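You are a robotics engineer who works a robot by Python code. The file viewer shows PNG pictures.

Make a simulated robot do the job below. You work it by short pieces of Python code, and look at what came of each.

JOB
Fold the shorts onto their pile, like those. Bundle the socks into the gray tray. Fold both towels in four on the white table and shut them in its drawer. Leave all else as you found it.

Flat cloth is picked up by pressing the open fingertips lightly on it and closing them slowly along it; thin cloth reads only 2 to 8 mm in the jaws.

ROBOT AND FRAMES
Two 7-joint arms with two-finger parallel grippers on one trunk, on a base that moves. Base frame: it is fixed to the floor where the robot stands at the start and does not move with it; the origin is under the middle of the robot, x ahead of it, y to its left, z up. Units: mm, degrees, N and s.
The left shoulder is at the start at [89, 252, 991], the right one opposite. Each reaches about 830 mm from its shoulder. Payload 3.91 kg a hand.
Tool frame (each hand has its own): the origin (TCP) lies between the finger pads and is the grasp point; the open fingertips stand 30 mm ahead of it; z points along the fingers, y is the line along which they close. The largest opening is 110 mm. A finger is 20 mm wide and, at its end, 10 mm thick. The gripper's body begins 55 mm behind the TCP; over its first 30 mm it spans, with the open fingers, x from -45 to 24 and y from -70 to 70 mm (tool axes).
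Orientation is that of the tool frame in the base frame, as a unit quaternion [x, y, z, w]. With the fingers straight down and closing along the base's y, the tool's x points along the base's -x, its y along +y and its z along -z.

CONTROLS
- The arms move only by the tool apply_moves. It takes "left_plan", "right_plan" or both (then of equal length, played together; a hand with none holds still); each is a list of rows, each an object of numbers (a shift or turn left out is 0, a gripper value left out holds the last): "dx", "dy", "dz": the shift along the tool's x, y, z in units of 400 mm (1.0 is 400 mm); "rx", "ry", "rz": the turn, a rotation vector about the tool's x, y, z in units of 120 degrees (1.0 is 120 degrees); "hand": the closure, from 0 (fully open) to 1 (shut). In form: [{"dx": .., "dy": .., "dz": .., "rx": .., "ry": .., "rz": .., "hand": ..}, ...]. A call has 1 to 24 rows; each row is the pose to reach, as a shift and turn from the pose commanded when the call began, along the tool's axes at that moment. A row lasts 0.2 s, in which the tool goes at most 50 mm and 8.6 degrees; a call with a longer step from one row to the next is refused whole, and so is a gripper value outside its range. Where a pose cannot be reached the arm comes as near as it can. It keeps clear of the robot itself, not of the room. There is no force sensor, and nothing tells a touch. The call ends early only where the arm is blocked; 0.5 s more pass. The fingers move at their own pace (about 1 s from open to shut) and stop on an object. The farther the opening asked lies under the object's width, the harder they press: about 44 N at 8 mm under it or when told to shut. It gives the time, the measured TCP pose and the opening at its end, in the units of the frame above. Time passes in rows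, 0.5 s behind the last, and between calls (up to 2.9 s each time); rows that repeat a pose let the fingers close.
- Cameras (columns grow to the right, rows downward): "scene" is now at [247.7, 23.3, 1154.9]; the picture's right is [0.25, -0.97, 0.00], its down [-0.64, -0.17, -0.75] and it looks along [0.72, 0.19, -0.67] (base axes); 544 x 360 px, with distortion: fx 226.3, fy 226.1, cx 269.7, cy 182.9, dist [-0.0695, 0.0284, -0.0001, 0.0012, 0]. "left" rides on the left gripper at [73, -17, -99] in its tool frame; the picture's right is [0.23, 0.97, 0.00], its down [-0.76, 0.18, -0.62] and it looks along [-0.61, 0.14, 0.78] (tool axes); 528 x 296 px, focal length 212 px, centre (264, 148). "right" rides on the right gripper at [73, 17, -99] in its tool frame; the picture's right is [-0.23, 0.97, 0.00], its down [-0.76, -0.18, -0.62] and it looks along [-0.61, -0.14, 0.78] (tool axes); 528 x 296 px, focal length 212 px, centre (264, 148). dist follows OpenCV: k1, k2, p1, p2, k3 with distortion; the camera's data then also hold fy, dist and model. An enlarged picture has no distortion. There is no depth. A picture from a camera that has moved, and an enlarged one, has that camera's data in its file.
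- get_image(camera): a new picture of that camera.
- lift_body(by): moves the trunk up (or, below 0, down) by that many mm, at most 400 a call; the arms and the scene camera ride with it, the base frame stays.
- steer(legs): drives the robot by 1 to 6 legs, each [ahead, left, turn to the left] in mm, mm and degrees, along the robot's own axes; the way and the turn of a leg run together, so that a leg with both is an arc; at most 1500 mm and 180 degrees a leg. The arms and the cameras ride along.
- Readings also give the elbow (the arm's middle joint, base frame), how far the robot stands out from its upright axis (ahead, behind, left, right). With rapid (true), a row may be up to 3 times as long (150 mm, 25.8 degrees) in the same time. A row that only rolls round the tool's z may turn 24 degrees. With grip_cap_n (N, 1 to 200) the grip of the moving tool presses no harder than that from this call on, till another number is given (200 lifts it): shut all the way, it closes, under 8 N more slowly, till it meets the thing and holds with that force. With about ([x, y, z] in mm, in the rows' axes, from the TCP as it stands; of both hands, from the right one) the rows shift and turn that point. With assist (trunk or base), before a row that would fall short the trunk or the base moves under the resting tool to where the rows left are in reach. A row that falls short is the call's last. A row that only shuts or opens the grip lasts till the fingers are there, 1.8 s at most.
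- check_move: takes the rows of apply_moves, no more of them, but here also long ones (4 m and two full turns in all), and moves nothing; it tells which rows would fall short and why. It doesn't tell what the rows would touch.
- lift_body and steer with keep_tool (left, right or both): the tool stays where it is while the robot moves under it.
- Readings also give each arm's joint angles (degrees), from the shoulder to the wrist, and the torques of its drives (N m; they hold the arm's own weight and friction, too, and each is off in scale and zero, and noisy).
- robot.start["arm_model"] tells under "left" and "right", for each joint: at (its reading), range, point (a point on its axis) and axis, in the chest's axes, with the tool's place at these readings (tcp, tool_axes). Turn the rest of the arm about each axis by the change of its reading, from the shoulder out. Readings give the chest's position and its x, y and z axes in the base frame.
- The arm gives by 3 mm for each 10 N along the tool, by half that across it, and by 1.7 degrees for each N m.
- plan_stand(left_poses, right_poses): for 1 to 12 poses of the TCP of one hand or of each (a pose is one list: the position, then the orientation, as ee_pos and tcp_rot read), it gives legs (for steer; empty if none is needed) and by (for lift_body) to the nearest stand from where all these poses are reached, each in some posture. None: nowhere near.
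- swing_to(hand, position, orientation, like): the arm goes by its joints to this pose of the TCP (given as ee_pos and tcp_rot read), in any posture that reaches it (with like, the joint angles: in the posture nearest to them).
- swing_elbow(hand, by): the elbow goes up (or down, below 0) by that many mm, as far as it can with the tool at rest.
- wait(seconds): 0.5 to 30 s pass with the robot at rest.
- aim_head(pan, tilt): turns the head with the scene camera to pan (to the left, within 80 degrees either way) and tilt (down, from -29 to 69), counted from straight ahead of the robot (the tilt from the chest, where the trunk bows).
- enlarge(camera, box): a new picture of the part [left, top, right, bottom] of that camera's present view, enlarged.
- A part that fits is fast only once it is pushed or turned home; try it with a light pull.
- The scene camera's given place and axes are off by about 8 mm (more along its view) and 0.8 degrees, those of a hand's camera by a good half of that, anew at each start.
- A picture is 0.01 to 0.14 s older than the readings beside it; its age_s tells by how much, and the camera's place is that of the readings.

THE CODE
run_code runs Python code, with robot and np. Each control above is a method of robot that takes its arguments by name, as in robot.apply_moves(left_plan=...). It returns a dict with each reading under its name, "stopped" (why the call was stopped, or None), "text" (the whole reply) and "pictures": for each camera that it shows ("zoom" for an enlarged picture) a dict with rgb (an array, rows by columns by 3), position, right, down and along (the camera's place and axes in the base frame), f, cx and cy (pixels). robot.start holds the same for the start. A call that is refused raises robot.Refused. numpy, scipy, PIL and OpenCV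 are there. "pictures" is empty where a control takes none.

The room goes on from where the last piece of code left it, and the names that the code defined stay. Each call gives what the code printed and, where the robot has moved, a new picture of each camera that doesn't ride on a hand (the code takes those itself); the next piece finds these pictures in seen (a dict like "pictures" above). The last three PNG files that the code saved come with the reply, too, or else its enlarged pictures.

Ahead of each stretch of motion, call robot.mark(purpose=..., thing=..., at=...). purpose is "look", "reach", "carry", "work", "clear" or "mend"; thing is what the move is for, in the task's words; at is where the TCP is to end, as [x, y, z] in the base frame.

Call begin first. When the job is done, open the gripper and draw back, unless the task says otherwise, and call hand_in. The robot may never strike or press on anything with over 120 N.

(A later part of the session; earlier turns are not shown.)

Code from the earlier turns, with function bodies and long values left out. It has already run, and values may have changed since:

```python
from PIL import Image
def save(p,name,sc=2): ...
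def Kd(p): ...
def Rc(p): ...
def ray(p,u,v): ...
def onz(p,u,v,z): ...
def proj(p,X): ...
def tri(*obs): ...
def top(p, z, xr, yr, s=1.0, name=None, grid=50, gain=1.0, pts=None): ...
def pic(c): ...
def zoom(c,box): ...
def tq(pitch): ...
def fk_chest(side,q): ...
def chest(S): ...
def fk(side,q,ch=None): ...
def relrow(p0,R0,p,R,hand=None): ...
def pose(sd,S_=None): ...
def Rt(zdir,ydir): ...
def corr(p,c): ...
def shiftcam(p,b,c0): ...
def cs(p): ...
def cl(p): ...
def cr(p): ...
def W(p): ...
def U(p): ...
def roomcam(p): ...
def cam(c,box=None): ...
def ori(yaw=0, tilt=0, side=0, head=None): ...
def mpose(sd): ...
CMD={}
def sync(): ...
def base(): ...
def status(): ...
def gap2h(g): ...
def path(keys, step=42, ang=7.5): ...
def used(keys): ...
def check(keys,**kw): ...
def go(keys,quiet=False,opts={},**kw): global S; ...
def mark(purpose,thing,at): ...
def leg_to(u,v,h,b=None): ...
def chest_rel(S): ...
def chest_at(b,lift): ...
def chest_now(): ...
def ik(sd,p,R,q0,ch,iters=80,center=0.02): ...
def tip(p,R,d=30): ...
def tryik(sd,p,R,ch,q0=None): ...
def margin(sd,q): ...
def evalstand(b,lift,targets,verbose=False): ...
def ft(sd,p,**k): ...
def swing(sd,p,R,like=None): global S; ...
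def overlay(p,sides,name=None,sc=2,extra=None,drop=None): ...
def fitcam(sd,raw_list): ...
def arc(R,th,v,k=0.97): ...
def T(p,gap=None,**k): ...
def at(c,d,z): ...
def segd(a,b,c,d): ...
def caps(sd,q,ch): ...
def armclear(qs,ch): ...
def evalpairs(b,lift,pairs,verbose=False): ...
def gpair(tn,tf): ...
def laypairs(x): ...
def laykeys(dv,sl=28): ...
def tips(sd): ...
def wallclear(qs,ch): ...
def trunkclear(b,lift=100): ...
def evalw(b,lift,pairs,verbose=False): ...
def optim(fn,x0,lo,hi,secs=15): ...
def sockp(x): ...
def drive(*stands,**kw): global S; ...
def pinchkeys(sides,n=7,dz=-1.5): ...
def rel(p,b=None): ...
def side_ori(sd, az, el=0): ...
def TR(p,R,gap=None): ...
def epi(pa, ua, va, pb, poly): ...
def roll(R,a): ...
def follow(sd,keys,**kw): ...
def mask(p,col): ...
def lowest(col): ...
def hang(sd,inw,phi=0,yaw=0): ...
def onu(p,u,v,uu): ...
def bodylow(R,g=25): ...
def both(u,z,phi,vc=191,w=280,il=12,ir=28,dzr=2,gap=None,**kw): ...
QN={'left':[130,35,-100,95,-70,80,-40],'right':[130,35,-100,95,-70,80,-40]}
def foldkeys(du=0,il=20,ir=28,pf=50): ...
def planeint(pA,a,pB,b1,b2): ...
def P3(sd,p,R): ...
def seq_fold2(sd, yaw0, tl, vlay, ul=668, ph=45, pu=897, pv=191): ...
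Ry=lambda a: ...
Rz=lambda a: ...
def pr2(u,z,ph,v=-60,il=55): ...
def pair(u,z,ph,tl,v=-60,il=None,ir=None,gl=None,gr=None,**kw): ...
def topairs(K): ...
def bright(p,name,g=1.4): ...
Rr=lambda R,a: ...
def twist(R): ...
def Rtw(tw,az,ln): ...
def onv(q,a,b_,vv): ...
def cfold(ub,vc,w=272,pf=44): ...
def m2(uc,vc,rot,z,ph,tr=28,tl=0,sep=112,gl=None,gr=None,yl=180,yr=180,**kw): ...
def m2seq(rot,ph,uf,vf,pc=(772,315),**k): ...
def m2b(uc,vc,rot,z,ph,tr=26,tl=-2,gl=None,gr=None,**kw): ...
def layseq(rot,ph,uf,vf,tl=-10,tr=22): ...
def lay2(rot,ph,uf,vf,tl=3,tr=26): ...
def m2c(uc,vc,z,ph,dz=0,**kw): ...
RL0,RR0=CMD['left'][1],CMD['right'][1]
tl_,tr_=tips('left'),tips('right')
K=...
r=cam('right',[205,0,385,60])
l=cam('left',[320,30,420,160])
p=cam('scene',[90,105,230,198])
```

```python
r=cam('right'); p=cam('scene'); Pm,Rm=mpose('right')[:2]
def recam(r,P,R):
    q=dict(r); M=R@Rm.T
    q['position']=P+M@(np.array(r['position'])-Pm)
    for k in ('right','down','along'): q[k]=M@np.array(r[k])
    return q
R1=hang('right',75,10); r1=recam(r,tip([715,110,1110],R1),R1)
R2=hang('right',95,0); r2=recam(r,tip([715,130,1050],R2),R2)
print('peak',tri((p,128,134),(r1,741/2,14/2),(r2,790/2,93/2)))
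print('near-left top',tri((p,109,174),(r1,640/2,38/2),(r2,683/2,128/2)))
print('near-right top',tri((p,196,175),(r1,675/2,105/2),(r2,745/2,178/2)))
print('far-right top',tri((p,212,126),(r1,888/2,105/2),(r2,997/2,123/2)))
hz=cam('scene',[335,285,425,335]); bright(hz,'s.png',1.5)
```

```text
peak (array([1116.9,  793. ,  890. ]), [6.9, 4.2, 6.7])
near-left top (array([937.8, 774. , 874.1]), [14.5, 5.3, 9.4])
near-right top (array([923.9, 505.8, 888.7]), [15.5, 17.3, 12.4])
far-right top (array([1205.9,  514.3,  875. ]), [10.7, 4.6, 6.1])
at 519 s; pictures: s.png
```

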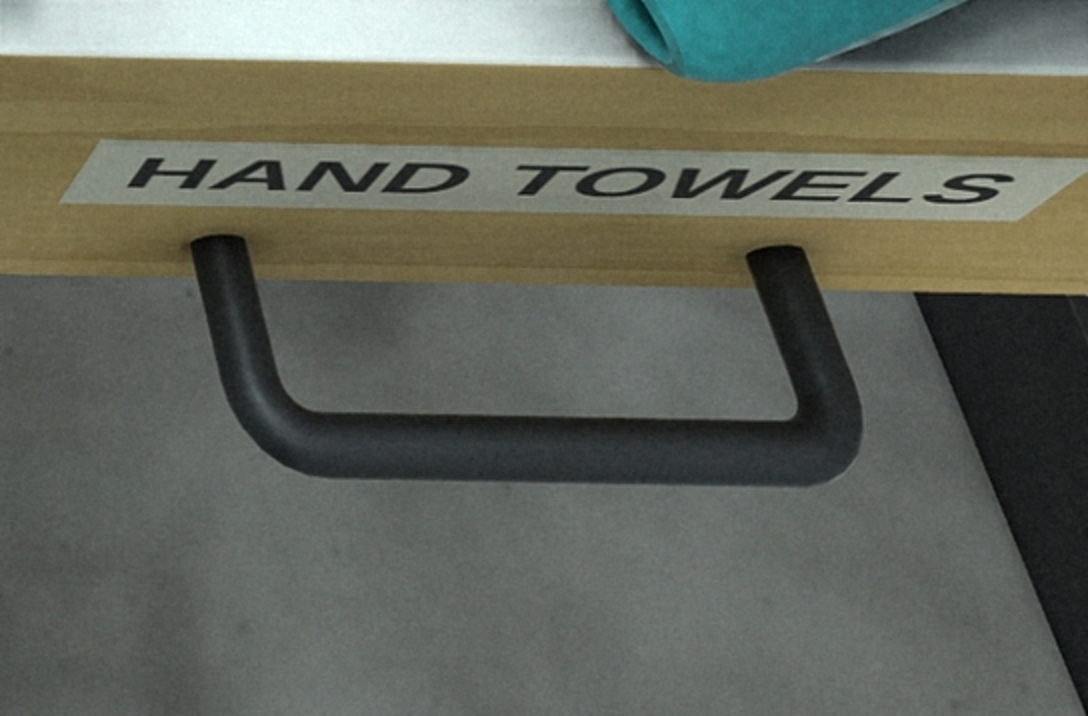

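```python
a=onu(hz,218/2,245/2,641); b2=onu(hz,775/2,256/2,641); print(a,b2, onz(hz,560/2,448/2,(a[2]+b2[2])/2))
print('edge',onz(hz,300/2,62/2,818),'front top',onu(hz,300/2,135/2,641),'bottom',onu(hz,300/2,278/2,641))
def RHd(pitch,yaw=0,cs=1):
    # fingers ahead, pitched down; closing up-down; camera to the left (cs=1) or right
    return Rz(yaw)@Ry(90-pitch)@ori(yaw=-90*cs)
print(RHd(25).round(2))
QN['right']=np.array([40,40,-40,110,-100,30,-30.])
for bu,bv,lf in ((100,296,160),(40,296,160),(100,296,60),(40,296,60),(0,280,100)):
    for pt in (20,40):
        seq=[[P3('right',[u_,11,730],RHd(pt))] for u_ in (560,620,500,400,300)]
        print(bu,bv,lf,pt,round(evalw((bu,bv,0),lf,seq),1))
evalw((40,296,0),100,[[P3('right',[u_,11,730],RHd(30))] for u_ in (560,620,500,400,300)],True)
```

```text
[641.   78.5 703.1] [641.  -42.3 701.7] [603.6  17.7 702.4]
edge [635.7  96.5 818. ] front top [641.   80.  767.4] bottom [641.   54.7 682.7]
[[-0.   0.4  0.9]
 [ 1.   0.   0. ]
 [-0.   0.9 -0.4]]
100 296 160 20 2.7
100 296 160 40 -100.8
40 296 160 20 0.8
40 296 160 40 -89.7
100 296 60 20 -35.2
100 296 60 40 -182.5
40 296 60 20 -32.9
40 296 60 40 -548.3
0 280 100 20 -20.6
0 280 100 40 -395.9
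trunk 345.0
   right [534.  11. 745.] err 38.3 14.8 q [  18.   15.   -3.  125. -163.   52.  -76.] elb [ 74. -42. 766.] m -82
   clear 999 wall 370
   right [594.  11. 745.] err 25.1 9.5 q [  30.   -5.    9.  114. -163.   53. -103.] elb [138.  66. 753.] m -53
   clear 999 wall 445
   right [474.  11. 745.] err 3.9 1.5 q [  10.  -14.   15.  132. -163.   52. -115.] elb [ 27. 115. 771.] m -7
   clear 999 wall 446
   right [374.  11. 745.] err 0.0 0.0 q [ -12.  -11.   13.  142. -157.   42. -116.] elb [-85. 103. 824.] m 2
   clear 999 wall 446
   right [274.  11. 745.] err 21.9 2.6 q [ -36.   -8.   12.  143. -141.   23. -126.] elb [-178.   84.  928.] m -29
   clear 999 wall 445
at 519 s; pictures: none, as the robot has not moved
```

```python
out=[]
for sd,bvs in (('right',(200,296)),):
  for bu in (0,60,120):
    for bv in bvs:
      for lf in (160,100):
        for inw,ph in ((20,45),(35,45),(20,65),(35,65),(15,85),(30,85)):
            best=-999
            for seed in ([60,55,-60,110,-140,40,-30],[10,30,0,110,-20,20,-100],[10,30,0,110,-150,-20,0]):
                QN[sd]=np.array(seed,float)
                seq=[[P3(sd,[u_,15,710],hang(sd,inw,ph))] for u_ in (560,615,500,400,310)]
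                w=evalw((bu,bv,0),lf,seq)
                if w>best: best=w; bs=seed
            out.append((round(best,1),sd,bu,bv,lf,inw,ph,bs))
for o in sorted(out,reverse=True)[:20]: print(o)
```

```text
(np.float64(37.1), 'right', 0, 296, 160, 15, 85, [10, 30, 0, 110, -150, -20, 0])
(np.float64(37.1), 'right', 0, 200, 160, 30, 85, [10, 30, 0, 110, -150, -20, 0])
(np.float64(36.1), 'right', 60, 296, 160, 15, 85, [10, 30, 0, 110, -150, -20, 0])
(np.float64(35.9), 'right', 60, 200, 160, 30, 85, [10, 30, 0, 110, -150, -20, 0])
(np.float64(35.2), 'right', 120, 296, 160, 15, 85, [10, 30, 0, 110, -150, -20, 0])
(np.float64(34.7), 'right', 0, 296, 160, 30, 85, [10, 30, 0, 110, -150, -20, 0])
(np.float64(34.6), 'right', 120, 200, 160, 30, 85, [10, 30, 0, 110, -150, -20, 0])
(np.float64(33.8), 'right', 60, 296, 160, 30, 85, [10, 30, 0, 110, -150, -20, 0])
(np.float64(33.6), 'right', 0, 200, 160, 15, 85, [10, 30, 0, 110, -150, -20, 0])
(np.float64(32.7), 'right', 120, 296, 160, 30, 85, [10, 30, 0, 110, -150, -20, 0])
(np.float64(32.6), 'right', 60, 200, 160, 15, 85, [10, 30, 0, 110, -150, -20, 0])
(np.float64(32.1), 'right', 120, 200, 160, 15, 85, [10, 30, 0, 110, -150, -20, 0])
(np.float64(31.3), 'right', 0, 296, 160, 35, 65, [60, 55, -60, 110, -140, 40, -30])
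(np.float64(29.3), 'right', 120, 296, 160, 35, 65, [10, 30, 0, 110, -150, -20, 0])
(np.float64(29.3), 'right', 60, 296, 160, 35, 65, [60, 55, -60, 110, -140, 40, -30])
(np.float64(27.4), 'right', 0, 296, 100, 30, 85, [10, 30, 0, 110, -150, -20, 0])
(np.float64(26.9), 'right', 120, 296, 100, 30, 85, [10, 30, 0, 110, -150, -20, 0])
(np.float64(26.9), 'right', 60, 296, 100, 30, 85, [10, 30, 0, 110, -150, -20, 0])
(np.float64(25.4), 'right', 0, 200, 160, 35, 65, [60, 55, -60, 110, -140, 40, -30])
(np.float64(24.1), 'right', 0, 296, 160, 20, 65, [10, 30, 0, 110, -20, 20, -100])
at 519 s; pictures: none, as the robot has not moved
```

```python
print('desk corner',onz(r2,303/2,345/2,0),onz(r2,265/2,400/2,0))
R3=hang('right',95,0,yaw=18); r3=recam(r,tip([700,5,1075],R3),R3)
print('desk base',onz(r3,135/2,440/2,0),onz(r3,215/2,420/2,0),onz(r3,20/2,350/2,0))
QN['right']=np.array([60,55,-60,110,-140,40,-30.])
evalw((100,296,0),160,[[P3('right',[u_,15,710],hang('right',30,66))] for u_ in (560,615,500,400,310)],True)
```

```text
desk corner [-733.6 1675.6    0. ] [-730.8 1301.8    0. ]
desk base [-1595.    400.3     0. ] [-1248.2   556.3     0. ] [-3907.3   854.1     0. ]
trunk 345.0
   right [536.3   0.  720.6] err 0.0 0.0 q [  18.   57.  -37.  102. -126.   -7.  -89.] elb [ 158. -224.  950.] m 38
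   clear 999 wall 188
   right [591.3   0.  720.6] err 0.0 0.0 q [  39.   58.  -57.   94. -112.  -11.  -94.] elb [ 222. -225.  962.] m 50
   clear 999 wall 187
   right [476.3   0.  720.6] err 0.0 0.0 q [  15.   65.  -46.  109. -102.  -20. -111.] elb [ 150. -249.  989.] m 35
   clear 999 wall 163
   right [376.3   0.  720.6] err 0.0 0.0 q [   1.   71.  -50.  115. -104.  -35. -116.] elb [ 124. -264. 1025.] m 29
   clear 999 wall 148
   right [286.3   0.  720.6] err 0.0 0.0 q [  -7.   74.  -58.  116. -109.  -48. -118.] elb [ 110. -269. 1042.] m 28
   clear 999 wall 143
at 519 s; pictures: none, as the robot has not moved
```

```python
mark("reach","drawer",[590,2,725])
drive((100,296,0))
RH_=hang('right',30,66)
K=[dict(left=TR([560,400,940],ori(yaw=160,tilt=-15,side=8),30),right=TR([520,30,830],hang('right',30,45),44),step=30),
   dict(left=TR([590,370,940],hang('left',20,30),30),right=TR([556,10,742],RH_,50),step=25)]
if check(K):
    go(K)
    S=robot.aim_head(pan=-12,tilt=50)
    p=cam('scene'); bright(p,'s.png',1.2)
    r=cam('right'); bright(r,'h.png',1.3)
```

```text
t 520.6 stopped None base [ 98.3 295.6  -0.2] trunk [-409.0, 105.0] out [490.0, 290.0, 520.0, 640.0]
  left [534.6 404.4 962.7] err [0. 0. 0.] 0.0 gap 30.5 q [98.5, 40.2, -70.9, 124.8, -105.5, 88.6, 114.8] elb [ 427.5  740.2 1074. ] tq [16.09, 0.19, 7.76, 1.82]
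  right [495.7  43.  960.4] err [0. 0. 0.] 0.0 gap 30.0 q [101.8, 79.1, -79.7, 135.5, -92.5, 59.2, -37.8] elb [ 251.1 -277.7 1129. ] tq [11.13, 3.2, 11.84, 2.34]
19 rows: every row is in reach
t 525.3 stopped None base [ 97.9 295.7  -0.2] trunk [-409.0, 105.0] out [510.0, 290.0, 520.0, 600.0]
  left [575.6 380.  964.4] err [-0.3 -0.3 -0. ] 0.1 gap 30.5 q [107.1, 42.0, -85.7, 127.0, -124.0, 69.8, -6.3] elb [ 428.4  748.6 1108.1] tq [15.82, -0.25, 7.97, 1.42]
  right [532.3  -5.3 752. ] err [ 0.1 -0.3 -0.6] 0.3 gap 50.2 q [10.8, 57.4, -25.0, 109.0, -164.8, -1.8, -50.3] elb [ 137.2 -229.4  955.9] tq [6.61, 9.15, 9.93, 6.04]
at 526 s; pictures: scene, s.png, h.png
```

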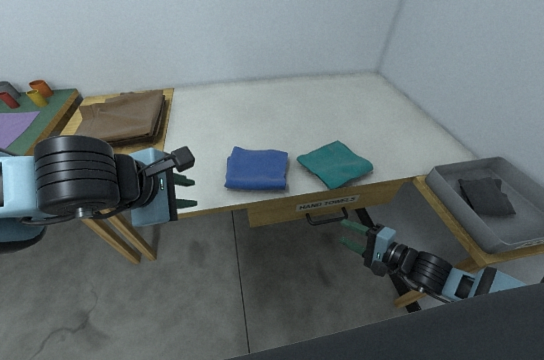

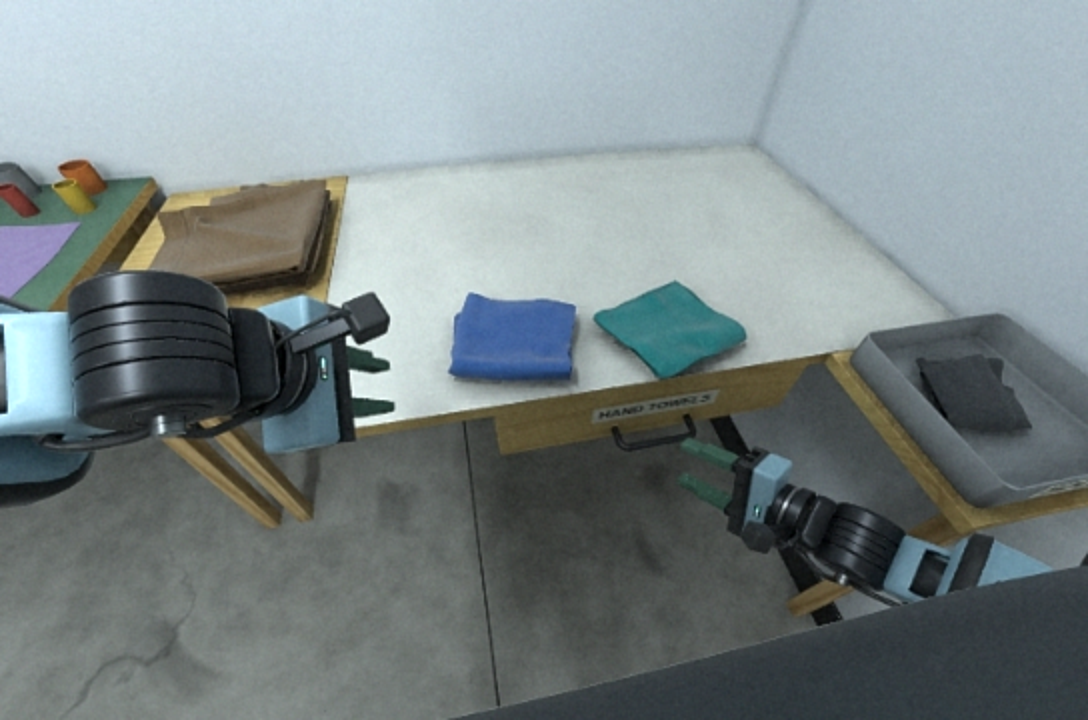

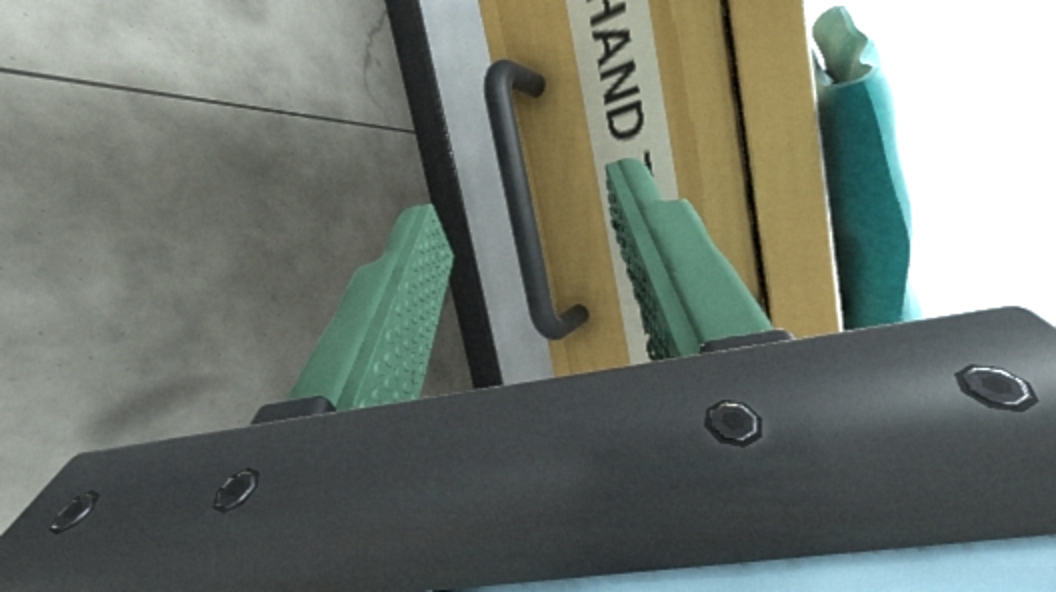

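```python
hz=cam('scene',[290,190,370,243]); bright(hz,'s.png',1.6)
print(tri((p,615/2,431/2),(r,535/2,85/2)),tri((p,688/2,420/2),(r,580/2,315/2)))
print(tri((p,625/2,446/2),(r,498/2,75/2)),tri((p,692/2,435/2),(r,549/2,330/2)))
```

```text
(array([635.8,  76. , 711.5]), [6.2, 6.2]) (array([622.8, -36.4, 720.9]), [3.2, 3.2])
(array([605.3,  72. , 712.2]), [3.6, 3.6]) (array([599.4, -35.5, 715.5]), [4.4, 4.4])
at 526 s; pictures: s.png
```

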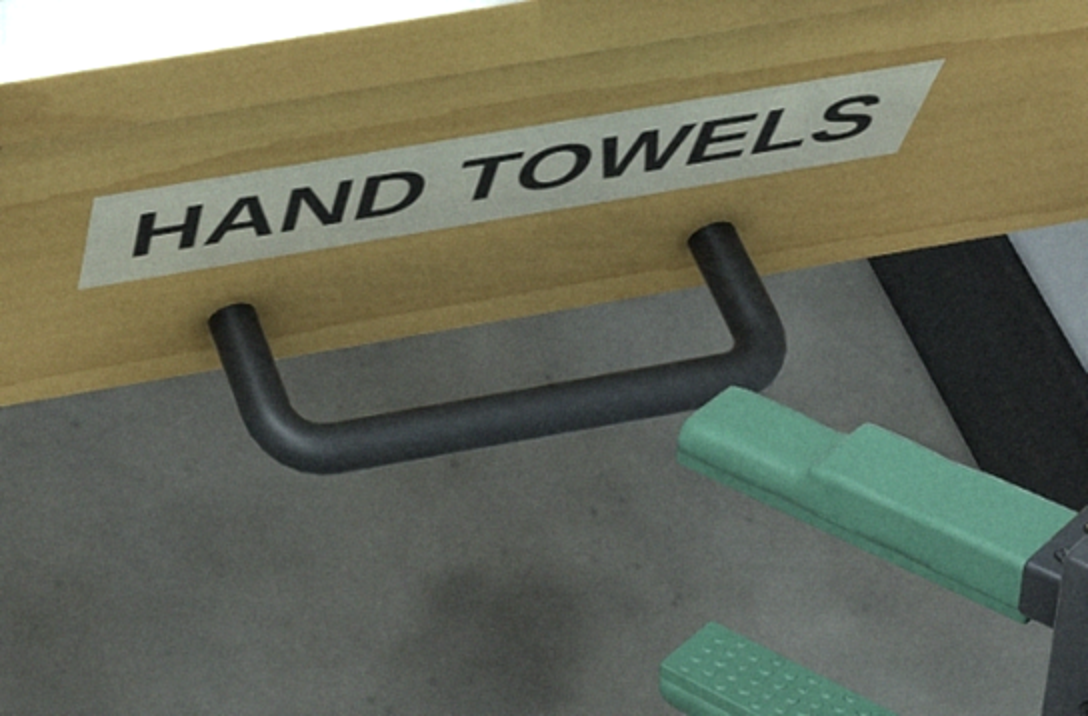

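```python
status()
hz=cam('scene',[290,190,370,243]); r=cam('right')
print('posts',tri((hz,230/2,315/2),(r,535/2,85/2)),tri((hz,710/2,235/2),(r,580/2,315/2)))
bar=[(498/2,90/2),(520/2,205/2),(546/2,320/2)]
for px in ((340,445),(520,412),(700,380)):
    print(epi(hz,px[0]/2,px[1]/2,r,bar))
print('upper tip',tri((hz,705/2,415/2),(r,625/2,162/2)),'lower tip',tri((hz,688/2,648/2),(r,420/2,208/2)))
P,R=mpose('right')[:2]
print(P+R@np.array([10,30,30]),P+R@np.array([10,-30,30]))
# hand camera alone: posts 120 apart, same height
for uu in (630,636,642): print(uu,onu(r,535/2,85/2,uu),onu(r,580/2,315/2,uu))
```

```text
t 526.5 stopped None base [ 97.9 295.7  -0.2] trunk [-409.0, 105.0] out [510.0, 290.0, 520.0, 600.0]
  left [575.6 379.9 964.5] err [-0.3 -0.4  0.1] 0.1 gap 30.5 q [107.1, 42.0, -85.7, 127.0, -124.0, 69.8, -6.3] elb [ 428.4  748.6 1108.1] tq [15.9, -0.08, 8.07, 1.41]
  right [532.3  -5.3 752. ] err [ 0.1 -0.3 -0.6] 0.3 gap 50.2 q [10.8, 57.4, -25.0, 109.0, -164.8, -1.7, -50.3] elb [ 137.2 -229.4  955.9] tq [7.29, 10.82, 9.39, 5.28]
posts (array([641.9,  76.6, 710. ]), [4.4, 4.4]) (array([635.7, -39.3, 714.8]), [3.0, 3.0])
(array([600.5,  66.7, 709.9]), 8.7)
(array([596.1,  27.4, 718.6]), 0.0)
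(array([595.6, -15.3, 719.2]), 0.1)
upper tip (array([558.6,  14.8, 774.4]), [0.1, 0.1]) lower tip (array([533.6,  15.2, 722.8]), [0.6, 0.6])
[563.6  18.5 770.8] [539.1  18.4 716.1]
630 [630.   68.3 719.1] [630.  -40.7 719. ]
636 [636.   70.6 716.2] [636.  -42.  716.2]
642 [642.   72.8 713.4] [642.  -43.3 713.3]
at 526 s; pictures: 887_zoom.png
```

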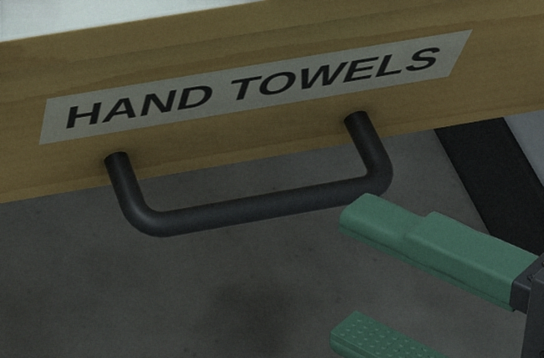

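```python
RH_=hang('right',30,66)
K1=[dict(right=TR([582,6,723],RH_,36),n=2),dict(right=TR([614,22,708],RH_,34),n=3)]
K2=[dict(right=TR([614,22,708],RH_,0),n=3)]
K3=[dict(right=TR([590,22,708],RH_,0),n=3)]
mark("reach","drawer",[590,7,719])
if check(K1+K2+K3+[dict(right=TR([310,22,708],RH_,0))]):
    go(K1); go(K2)
    r=cam('right'); bright(r,'h.png',1.3)
    mark("work","drawer",[566,7,719])
    go(K3)
```

```text
18 rows: every row is in reach
t 528.0 stopped None base [ 97.9 295.7  -0.2] trunk [-409.0, 105.0] out [530.0, 290.0, 520.0, 590.0]
  left [575.5 379.8 964.6] err [-0.4 -0.5  0.2] 0.1 gap 30.5 q [107.0, 42.0, -85.7, 127.0, -124.0, 69.8, -6.3] elb [ 428.3  747.3 1108. ] tq [15.71, 0.49, 8.27, 1.58]
  right [590.8   6.6 717.7] err [ 0.5 -0.4 -0.9] 0.2 gap 34.5 q [30.9, 53.6, -43.1, 95.2, -141.6, -4.9, -70.5] elb [ 200.7 -211.1  934.9] tq [9.49, 10.58, 10.22, 5.67]
t 529.6 stopped None base [ 97.9 295.7  -0.2] trunk [-409.0, 105.0] out [520.0, 290.0, 520.0, 590.0]
  left [575.6 380.  964.5] err [-0.3 -0.3  0.1] 0.1 gap 30.5 q [107.0, 42.0, -85.7, 127.0, -124.0, 69.8, -6.3] elb [ 428.4  748.4 1108.1] tq [16.09, -0.12, 8.44, 1.18]
  right [591.    6.5 717.9] err [ 0.7 -0.5 -0.7] 0.4 gap 11.8 q [30.9, 53.6, -43.2, 95.3, -141.8, -4.7, -70.6] elb [ 200.9 -212.   935.1] tq [9.07, 9.35, 11.03, 5.77]
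t 530.6 stopped None base [ 97.9 295.7  -0.2] trunk [-409.0, 105.0] out [520.0, 290.0, 520.0, 590.0]
  left [575.7 380.1 964.4] err [-0.2 -0.2 -0. ] 0.1 gap 30.5 q [107.0, 42.0, -85.7, 127.0, -124.0, 69.8, -6.3] elb [ 428.4  748.4 1108.1] tq [15.99, 0.03, 8.22, 1.53]
  right [568.1   6.9 718.1] err [ 1.8 -0.1 -0.5] 0.4 gap 11.8 q [24.3, 53.7, -37.9, 98.7, -142.0, -4.3, -72.9] elb [ 178.3 -213.5  934. ] tq [8.13, 11.28, 9.44, 5.88]
at 531 s; pictures: scene, h.png
```

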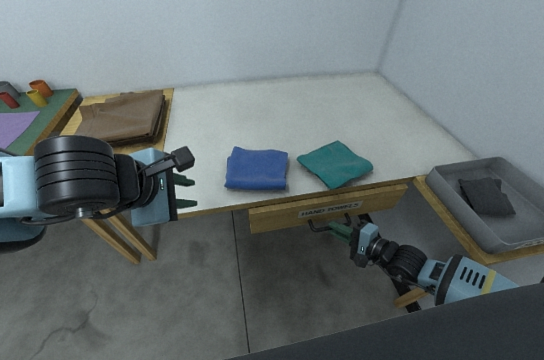

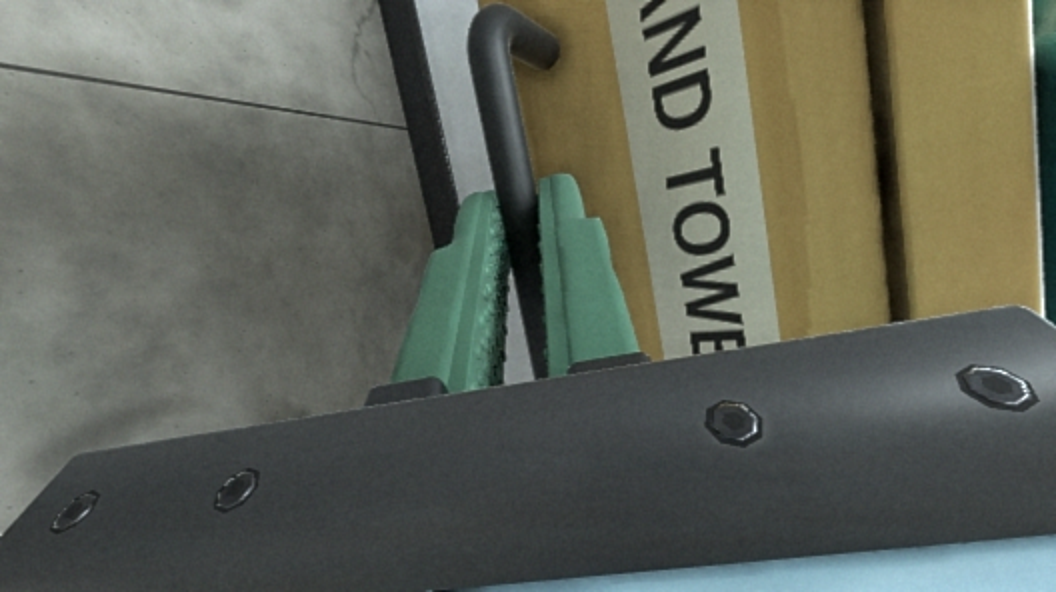

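```python
mark("work","drawer",[360,7,719])
go([dict(right=TR([384,22,708],RH_,0),step=24)])
p=cam('scene'); bright(p,'s.png',1.3)
```

```text
t 532.8 stopped None base [ 97.9 295.6  -0.2] trunk [-409.0, 105.0] out [520.0, 290.0, 520.0, 590.0]
  left [576.4 380.3 964.1] err [ 0.5  0.  -0.3] 0.1 gap 30.5 q [107.0, 42.1, -85.7, 126.8, -124.0, 69.7, -6.3] elb [ 428.4  748.4 1108.1] tq [15.67, -0.17, 7.87, 1.3]
  right [360.7   8.  715.7] err [ 0.4  1.  -2.9] 0.6 gap 11.8 q [-23.8, 53.1, -14.2, 116.4, -140.7, -16.5, -91.3] elb [  21.8 -216.4  991. ] tq [0.4, 7.23, 9.77, 7.69]
at 533 s; pictures: scene, s.png
```

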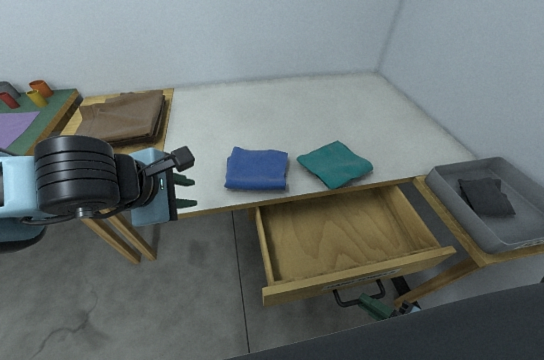

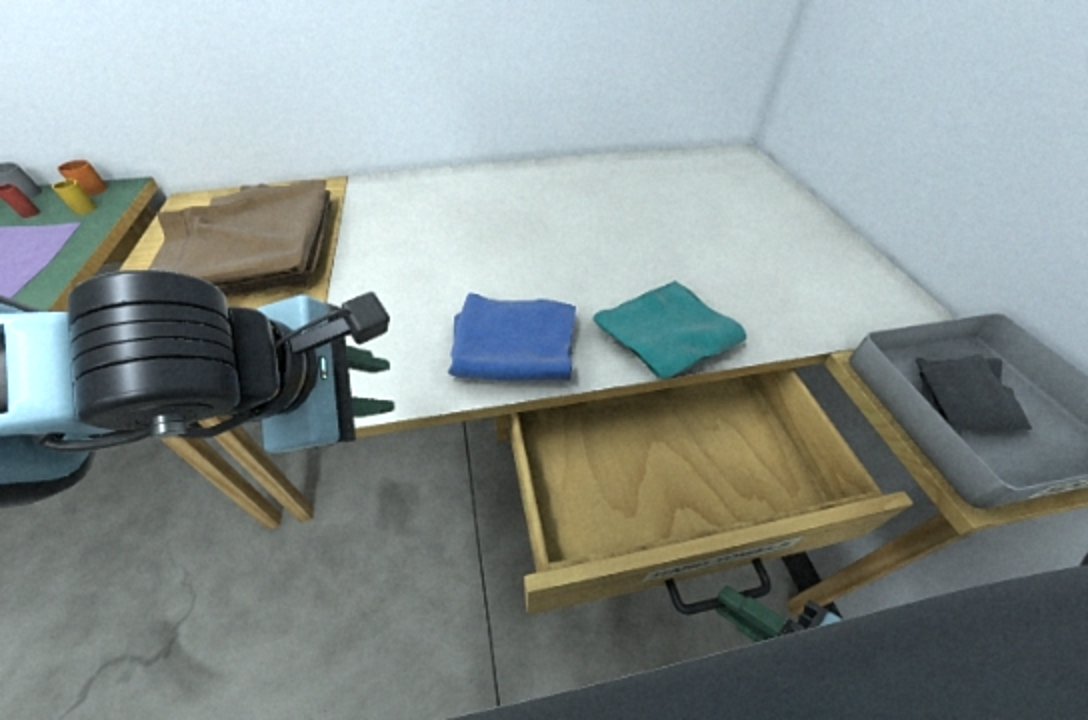

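```python
mark("work","drawer",[280,8,716])
for u_ in (354,328,304):
    go([dict(right=TR([u_,23,705.5],RH_,0),n=2)],quiet=True)
    e=mpose('right')[0]-CMD['right'][0]; print(u_,e.round(1))
    if e[0]>4: break
status()
p=cam('scene'); bright(p,'s.png',1.3)
top(p,790,(280,680),(-280,320),1.8,'t.png',gain=1.5)
```

```text
354 [ 0.6 -0.2 -0.9]
328 [ 1. -0. -1.]
304 [ 1.2 -0.  -1. ]
t 535.1 stopped None base [ 97.9 295.6  -0.2] trunk [-409.0, 105.0] out [520.0, 290.0, 520.0, 590.0]
  left [576.2 380.1 963.8] err [ 0.3 -0.2 -0.6] 0.1 gap 30.5 q [107.1, 42.0, -85.6, 126.9, -123.9, 69.8, -6.3] elb [ 428.4  748.1 1106.8] tq [15.86, -0.13, 8.23, 1.41]
  right [281.5   8.  715.1] err [ 1.2 -0.  -1. ] 0.4 gap 11.8 q [-36.7, 52.8, -13.5, 116.6, -143.4, -27.2, -95.2] elb [ -10.2 -215.5 1024.9] tq [-4.12, 4.96, 5.26, 6.85]
at 535 s; pictures: scene, s.png, t.png
```

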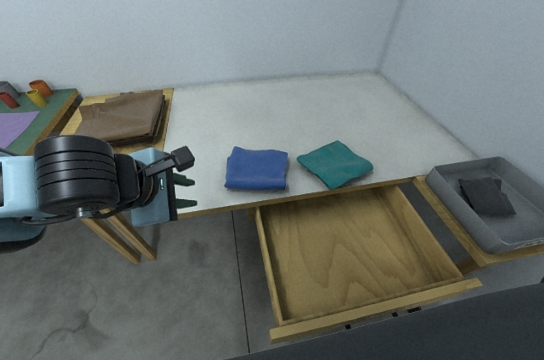

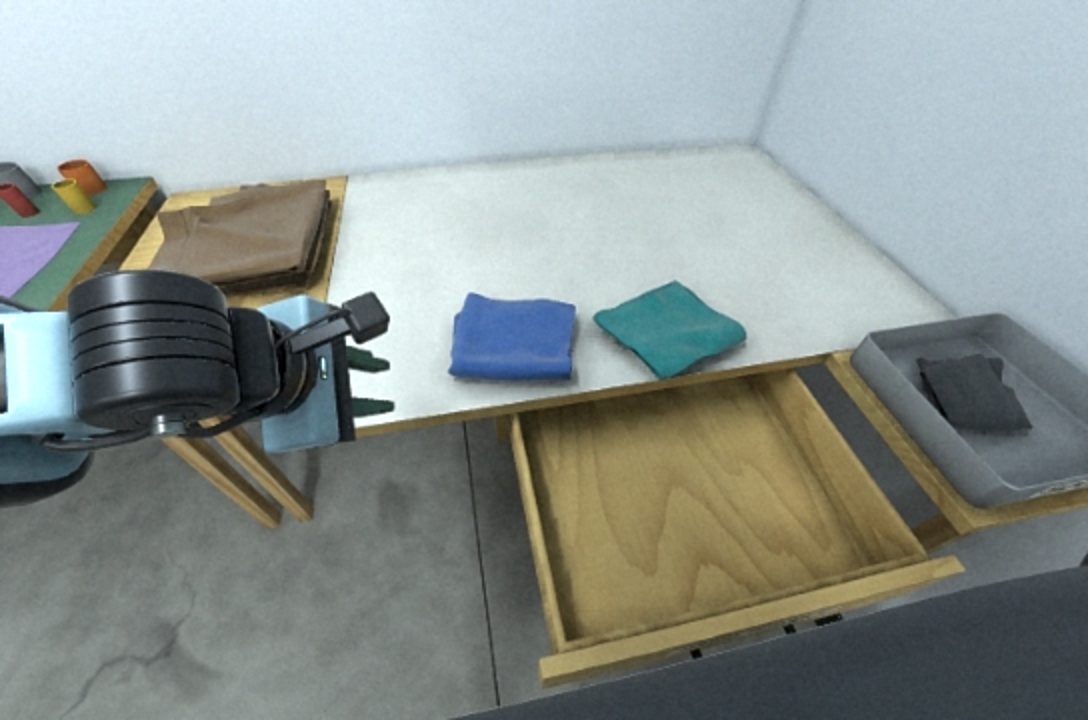

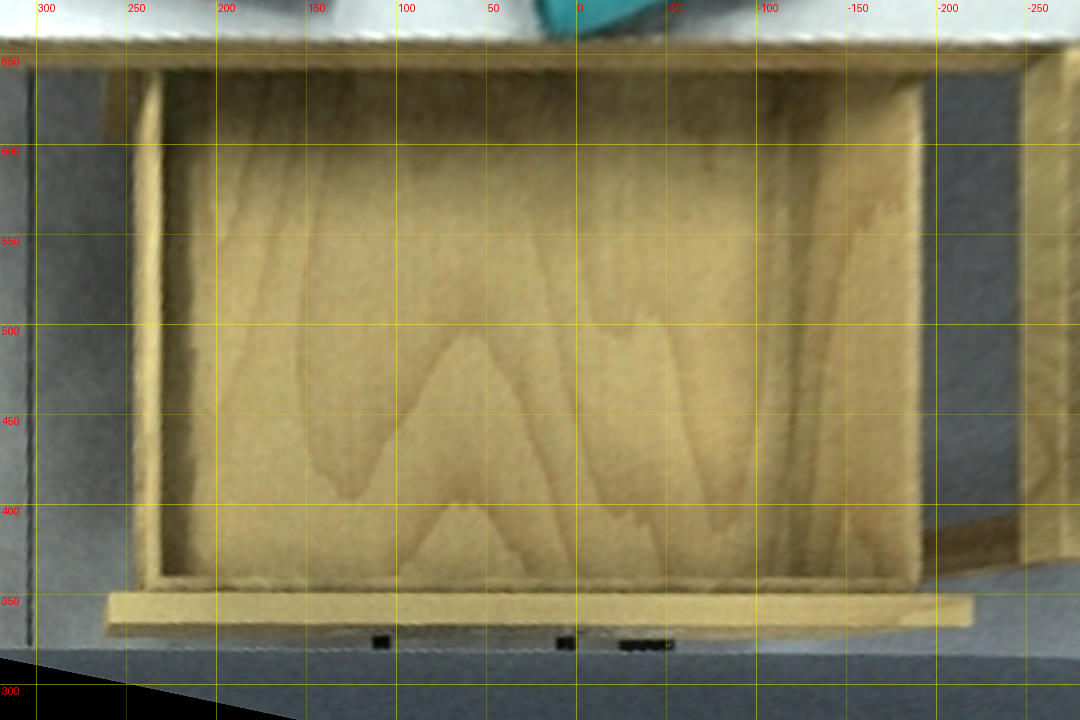

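```python
p=cam('scene',[205,120,395,220]); top(p,830,(600,900),(-170,360),2,'t.png',gain=1.4)
RT=hang('right',8,17,yaw=16)
KA=[dict(right=TR([304,23,705.5],RH_,34),n=2),dict(right=TR([274,4,719],RH_,36),n=2),
    dict(right=TR([300,-70,850],hang('right',35,55),44),step=35),dict(right=TR([470,-70,905],hang('right',22,32,yaw=6),50),step=40),
    dict(right=TR([665,-42,885],RT,50),step=35)]
KB=[dict(right=TR([674,-40,836],RT,50)),dict(right=TR([630,-60,845],hang('right',8,25,yaw=6))),dict(right=TR([570,-85,810],hang('right',6,30))),dict(right=TR([515,-88,765],hang('right',6,27))),dict(right=TR([492,-88,728],hang('right',6,22)))]
check(KA); check(KA+KB)
QN['right']=np.array([60,55,-60,110,-140,40,-30.]); evalw(base(),160,[[('right',k['right'][0],k['right'][1])] for k in KA[2:]+KB],True)
```

```text
20 rows: right hand would fall short: row 7, 8, 9, 10, 11, 12, 13, 14, 15, 16, 17, 18, 19 (row 7: joint 1, 5 at its end (1 is at the shoulder); short by 18.0 mm and 1.0 degrees; another posture of the arm reaches the last pose; with assist the robot looks for a place from which the rows are in reach)
29 rows: right hand would fall short: row 6, 7, 8, 9, 10, 11, 12, 13, 14, 15, 16 (row 6: joint 1, 5 at its end (1 is at the shoulder); short by 18.0 mm and 1.0 degrees; another posture of the arm reaches the last pose; with assist the robot looks for a place from which the rows are in reach)
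trunk 344.42217098366484
   right [279.9 -87.2 864.1] err 0.0 0.0 q [  71.  119. -122.  133. -144.  -33.  -66.] elb [  41. -259. 1234.] m 11
   clear 999 wall 153
   right [456.5 -82.7 928.6] err 0.0 0.0 q [  10.  133.  -33.  134. -119.  -13.  -33.] elb [ 232. -213. 1349.] m 10
   clear 999 wall 199
   right [657.8 -48.4 913.4] err 53.7 18.0 q [ -25.  146.   -2.   95. -163.  -24.   43.] elb [ 384. -144. 1304.] m -107
   clear 999 wall 268
   right [666.8 -46.4 864.4] err 61.0 16.2 q [ -33.  146.    1.   91. -163.  -21.   41.] elb [ 404. -143. 1271.] m -108
   clear 999 wall 269
   right [618.  -65.5 871.9] err 11.3 3.2 q [ -25.  146.   -1.  108. -125.   -2.   -0.] elb [ 384. -144. 1304.] m -20
   clear 999 wall 268
   right [555.1 -88.1 835.8] err 0.0 0.0 q [ -34.  111.   23.  120. -135.   31.  -17.] elb [ 277. -265. 1192.] m 24
   clear 999 wall 147
   right [501.5 -91.1 791.6] err 0.0 0.0 q [ -41.  105.   23.  123. -145.   33.  -15.] elb [ 252. -276. 1163.] m 19
   clear 999 wall 136
   right [480.8 -91.1 755.7] err 0.0 0.0 q [ -48.  108.   24.  121. -145.   31.  -11.] elb [ 272. -269. 1157.] m 18
   clear 999 wall 143
at 535 s; pictures: scene, t.png
```

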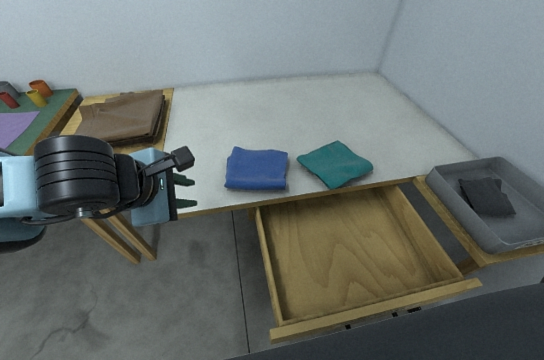

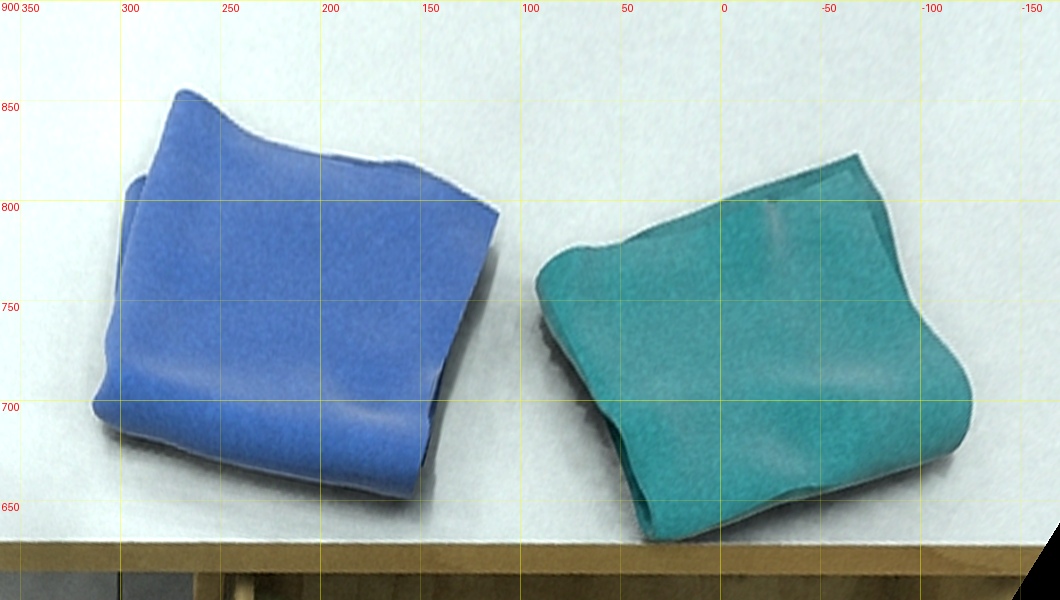

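```python
def tealseq(inw,yw): return [dict(left=TR([672,-38,875],hang('left',inw,18,yaw=yw))),dict(left=TR([674,-40,830],hang('left',inw,18,yaw=yw))),dict(left=TR([630,-60,840],hang('left',inw,25,yaw=yw/2))),dict(left=TR([570,-82,805],hang('left',inw,28))),dict(left=TR([515,-85,760],hang('left',inw,26))),dict(left=TR([492,-85,722],hang('left',inw,22)))]
def blueseq(inw): return [dict(left=TR([682,228,875],hang('left',inw,18,yaw=-13))),dict(left=TR([684,228,830],hang('left',inw,18,yaw=-13))),dict(left=TR([650,135,838],hang('left',inw,22,yaw=10))),dict(left=TR([570,120,805],hang('left',inw,28))),dict(left=TR([515,120,760],hang('left',inw,26))),dict(left=TR([492,120,722],hang('left',inw,22)))]
QN['left']=np.array([107,30,-85,100,-124,70,-20.])
for b_ in (base(),(98,270,-12),(120,280,-18)):
    print(np.round(b_),'blue',round(evalw(b_,160,topairs(blueseq(8))),1),'teal',[(inw,round(evalw(b_,160,topairs(tealseq(inw,10))),1)) for inw in (15,25,35,45)])
    QN['right']=np.array([-37,53,-13,117,-143,-27,-95.])
    print('   right',round(evalw(b_,160,[[P3('right',[u_,23,706],RH_)] for u_ in (304,400,500,616)]),1))
for inw in (30,40): check([dict(left=TR([650,200,930],hang('left',20,20)))]+tealseq(inw,10))
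```

```text
[ 98. 296.  -0.] blue 9.2 teal [(15, np.float64(-1236.1)), (25, np.float64(-1237.0)), (35, np.float64(-177.1)), (45, np.float64(-136.7))]
   right 27.7
[ 98 270 -12] blue 24.3 teal [(15, np.float64(-112.5)), (25, np.float64(-5.9)), (35, np.float64(7.1)), (45, np.float64(4.8))]
   right 25.7
[120 280 -18] blue 26.6 teal [(15, np.float64(-40.6)), (25, np.float64(4.9)), (35, np.float64(11.1)), (45, np.float64(-9.2))]
   right 26.4
21 rows: left hand would fall short: row 9, 10, 11, 12, 13, 14, 15, 16, 17, 18, 19, 20, 21 (row 9: the arm would meet the robot's body; short by 5.0 mm and 0.0 degrees; no clear posture reaches the last pose from here; it does with the base 0.0 mm ahead and -100.0 to the left; with assist the robot looks for a place from which the rows are in reach)
21 rows: left hand would fall short: row 10, 11, 12, 13, 14, 15, 16, 17, 18, 19, 20, 21 (row 10: the arm would meet the robot's body; short by 19.0 mm and 2.0 degrees; no clear posture reaches the last pose from here; it does with the base 0.0 mm ahead and -100.0 to the left; with assist the robot looks for a place from which the rows are in reach)
at 535 s; pictures: scene
```

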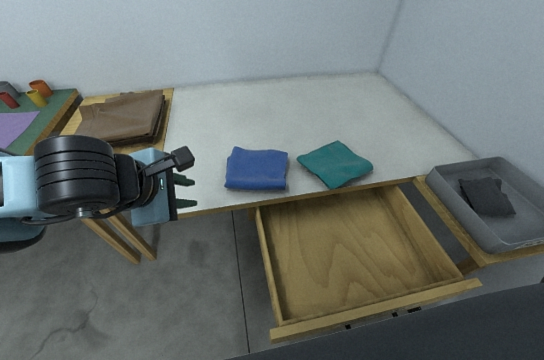

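```python
import io,contextlib
def chk(K):
    with contextlib.redirect_stdout(io.StringIO()) as f: ok=check(K)
    return ok,f.getvalue()[:170]
K0=[dict(right=TR([304,23,705.5],RH_,34),n=2),dict(right=TR([278,6,718],RH_,36),n=2)]
END=[dict(right=TR([665,-42,885],RT,50),step=35)]
for v1,i1,f1 in ((0,50,66),(0,60,45),(0,40,80),(-40,50,85),(40,55,55),(-100,25,80),(-120,20,40)):
    for i2,f2 in ((40,45),(25,60)):
        K=K0+[dict(right=TR([290,v1,850],hang('right',i1,f1),40),step=35),dict(right=TR([480,-30,890],hang('right',i2,f2),46),step=40)]+END
        print(v1,i1,f1,i2,f2,chk(K))
```

```text
0 50 66 40 45 (False, '19 rows: right hand would fall short: row 7, 8, 9, 10, 11, 12, 13, 14, 15, 16, 17, 18, 19 (row 7: joint 1, 5 at its end (1 is at the shoulder); short by 15.0 mm and 2.0 d')
0 50 66 25 60 (False, '19 rows: right hand would fall short: row 7, 8, 9, 10, 11 (row 7: joint 1, 5 at its end (1 is at the shoulder); short by 15.0 mm and 2.0 degrees; another posture of the a')
0 60 45 40 45 (False, '20 rows: right hand would fall short: row 7, 8, 9, 10, 11, 12, 13, 14, 15, 16, 17, 18, 19, 20 (row 7: joint 1, 5 at its end (1 is at the shoulder); short by 17.0 mm and 4')
0 60 45 25 60 (False, '21 rows: right hand would fall short: row 7, 8, 9, 10, 11, 12, 13, 14 (row 7: joint 1, 5 at its end (1 is at the shoulder); short by 17.0 mm and 4.0 degrees; another post')
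0 40 80 40 45 (False, '20 rows: right hand would fall short: row 8, 9, 10, 11, 12, 13, 14, 15, 16, 17, 18, 19, 20 (row 8: joint 1, 5 at its end (1 is at the shoulder); short by 7.0 mm and 1.0 d')
0 40 80 25 60 (False, '19 rows: right hand would fall short: row 8 (row 8: joint 1, 5 at its end (1 is at the shoulder); short by 7.0 mm and 1.0 degrees; another posture of the arm reaches the ')
-40 50 85 40 45 (False, '20 rows: right hand would fall short: row 8, 9, 10, 11, 12, 13, 14, 15, 16, 17, 18, 19, 20 (row 8: joint 1, 5 at its end (1 is at the shoulder); short by 23.0 mm and 5.0 ')
-40 50 85 25 60 (False, '19 rows: right hand would fall short: row 8, 9, 10 (row 8: joint 1, 5 at its end (1 is at the shoulder); short by 23.0 mm and 5.0 degrees; another posture of the arm reac')
40 55 55 40 45 (False, '20 rows: right hand would fall short: row 7, 8, 9, 10, 11, 12, 13, 14, 15, 16, 17, 18, 19, 20 (row 7: joint 1, 5 at its end (1 is at the shoulder); short by 17.0 mm and 3')
40 55 55 25 60 (False, '19 rows: right hand would fall short: row 7, 8, 9, 10, 11 (row 7: joint 1, 5 at its end (1 is at the shoulder); short by 17.0 mm and 3.0 degrees; another posture of the a')
-100 25 80 40 45 (False, '21 rows: right hand would fall short: row 9, 10, 11, 12, 13, 14, 15, 16, 17, 18, 19, 20, 21 (row 9: joint 1, 5 at its end (1 is at the shoulder); short by 20.0 mm and 2.0')
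-100 25 80 25 60 (False, '21 rows: right hand would fall short: row 9, 10 (row 9: joint 1, 5 at its end (1 is at the shoulder); short by 20.0 mm and 2.0 degrees; another posture of the arm reaches')
-120 20 40 40 45 (False, '22 rows: right hand would fall short: row 7, 8, 9, 10, 11, 12, 13, 14, 15, 16, 17, 18, 19, 20 (row 7: joint 1, 5 at its end (1 is at the shoulder); short by 19.0 mm and 3')
-120 20 40 25 60 (False, '22 rows: right hand would fall short: row 7, 8, 9, 10, 11, 12, 13, 14 (row 7: joint 1, 5 at its end (1 is at the shoulder); short by 19.0 mm and 3.0 degrees; another post')
at 535 s; pictures: scene
```

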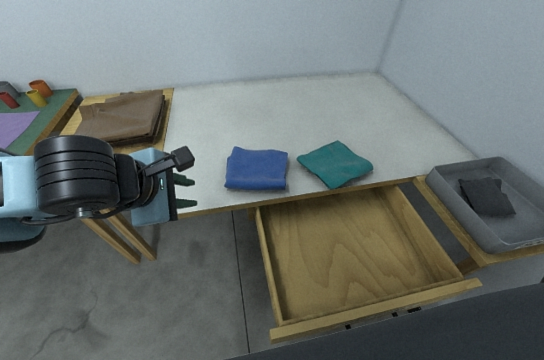

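```python
for z1,i1,f1,u2,i2,f2 in ((830,35,88,380,30,80),(825,30,90,370,28,84),(835,40,85,390,35,75),(820,35,80,360,35,80)):
    K=K0+[dict(right=TR([295,12,z1],hang('right',i1,f1),36),step=35),dict(right=TR([u2,5,868],hang('right',i2,f2),40),step=35),dict(right=TR([510,-20,895],hang('right',22,58),46),step=40)]+END
    print(z1,i1,f1,u2,i2,f2,chk(K))
def minclear(K,sd='right'):
    # gripper box and fingers against the drawer's front panel (u 331..353, z 680..792, v -222..262)
    m=1e9
    for row in path(K):
        P,R,h=row[sd]; g=(1-h)*110
        pts=[[x,y,z] for x in (-55,-10,24) for y in (-70,-35,0,35,70) for z in (-55,-85,-115)]+[[x,y,z] for x in (-10,10) for y in (-g/2-12,g/2+12) for z in (30,0,-30,-55)]+[[x,y,-99] for x in (55,95) for y in (-40,40)]+[[x,y,z] for x in (-55,55) for y in (-55,55) for z in (-150,-190,-230)]
        X=P+np.array(pts,float)@R.T
        d=np.linalg.norm(np.maximum(0,np.maximum(np.array([331,-222,680])-X,X-np.array([353,262,792]))),axis=1); m=min(m,d.min())
    return round(m,1)
K=K0+[dict(right=TR([295,12,830],hang('right',35,88),36),step=35),dict(right=TR([380,5,868],hang('right',30,80),40),step=35),dict(right=TR([510,-20,895],hang('right',22,58),46),step=40)]+END
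print(minclear(K[1:]))
```

```text
830 35 88 380 30 80 (True, '21 rows: every row is in reach\n')
825 30 90 370 28 84 (True, '21 rows: every row is in reach\n')
835 40 85 390 35 75 (True, '21 rows: every row is in reach\n')
820 35 80 360 35 80 (True, '20 rows: every row is in reach\n')
17.3
at 535 s; pictures: scene
```

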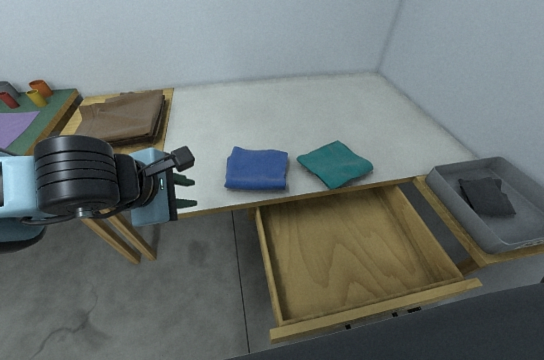

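```python
RBl=hang('left',10,18,yaw=-13)
K=[dict(right=TR([304,23,705.5],RH_,34),n=2),dict(right=TR([271,2,721],RH_,34),n=2),
   dict(right=TR([288,10,830],hang('right',35,88),36),step=35),dict(right=TR([380,5,876],hang('right',30,80),40),step=35),
   dict(right=TR([510,-20,898],hang('right',22,58),46),left=TR([630,310,920],hang('left',15,24,yaw=-6),44),step=40),
   dict(right=TR([662,-42,880],RT,52),left=TR([672,232,880],RBl,52),step=35)]
print(minclear(K[1:]))
mark("reach","towels",[655,-48,908])
if check(K):
    go(K)
    l=cam('left'); r=cam('right')
    top(l,830,(600,860),(110,350),2.2,'t1.png',gain=1.1,pts=[tips('left')]); top(r,837,(600,860),(-150,90),2.2,'t2.png',gain=1.1,pts=[tips('right')])
    Image.fromarray(np.hstack([np.array(Image.open('t1.png')),np.array(Image.open('t2.png'))])).save('t.png')
    Image.fromarray(np.vstack([l['rgb'],r['rgb']])).resize((1056,1184),Image.BICUBIC).save('h.png')
```

```text
24.2
21 rows: every row is in reach
t 541.1 stopped None base [ 97.9 295.7  -0.2] trunk [-409.0, 105.0] out [610.0, 290.0, 330.0, 570.0]
  left [664.8 239.4 907.8] err [ 0.6  0.2 -0.3] 0.3 gap 51.5 q [107.4, 8.6, -89.0, 80.4, -108.5, 70.7, -30.9] elb [ 492.8  567.  1098.8] tq [20.52, -0.67, 8.81, 1.94]
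  right [655.  -48.4 907.5] err [ 0.2  0.  -0.9] 0.2 gap 51.8 q [67.8, 47.9, -29.5, 96.4, -114.6, 93.3, -80.0] elb [ 335.9 -193.4  989.9] tq [16.26, 7.74, 11.43, 4.19]
at 541 s; pictures: scene, t2.png, t.png, h.png
```

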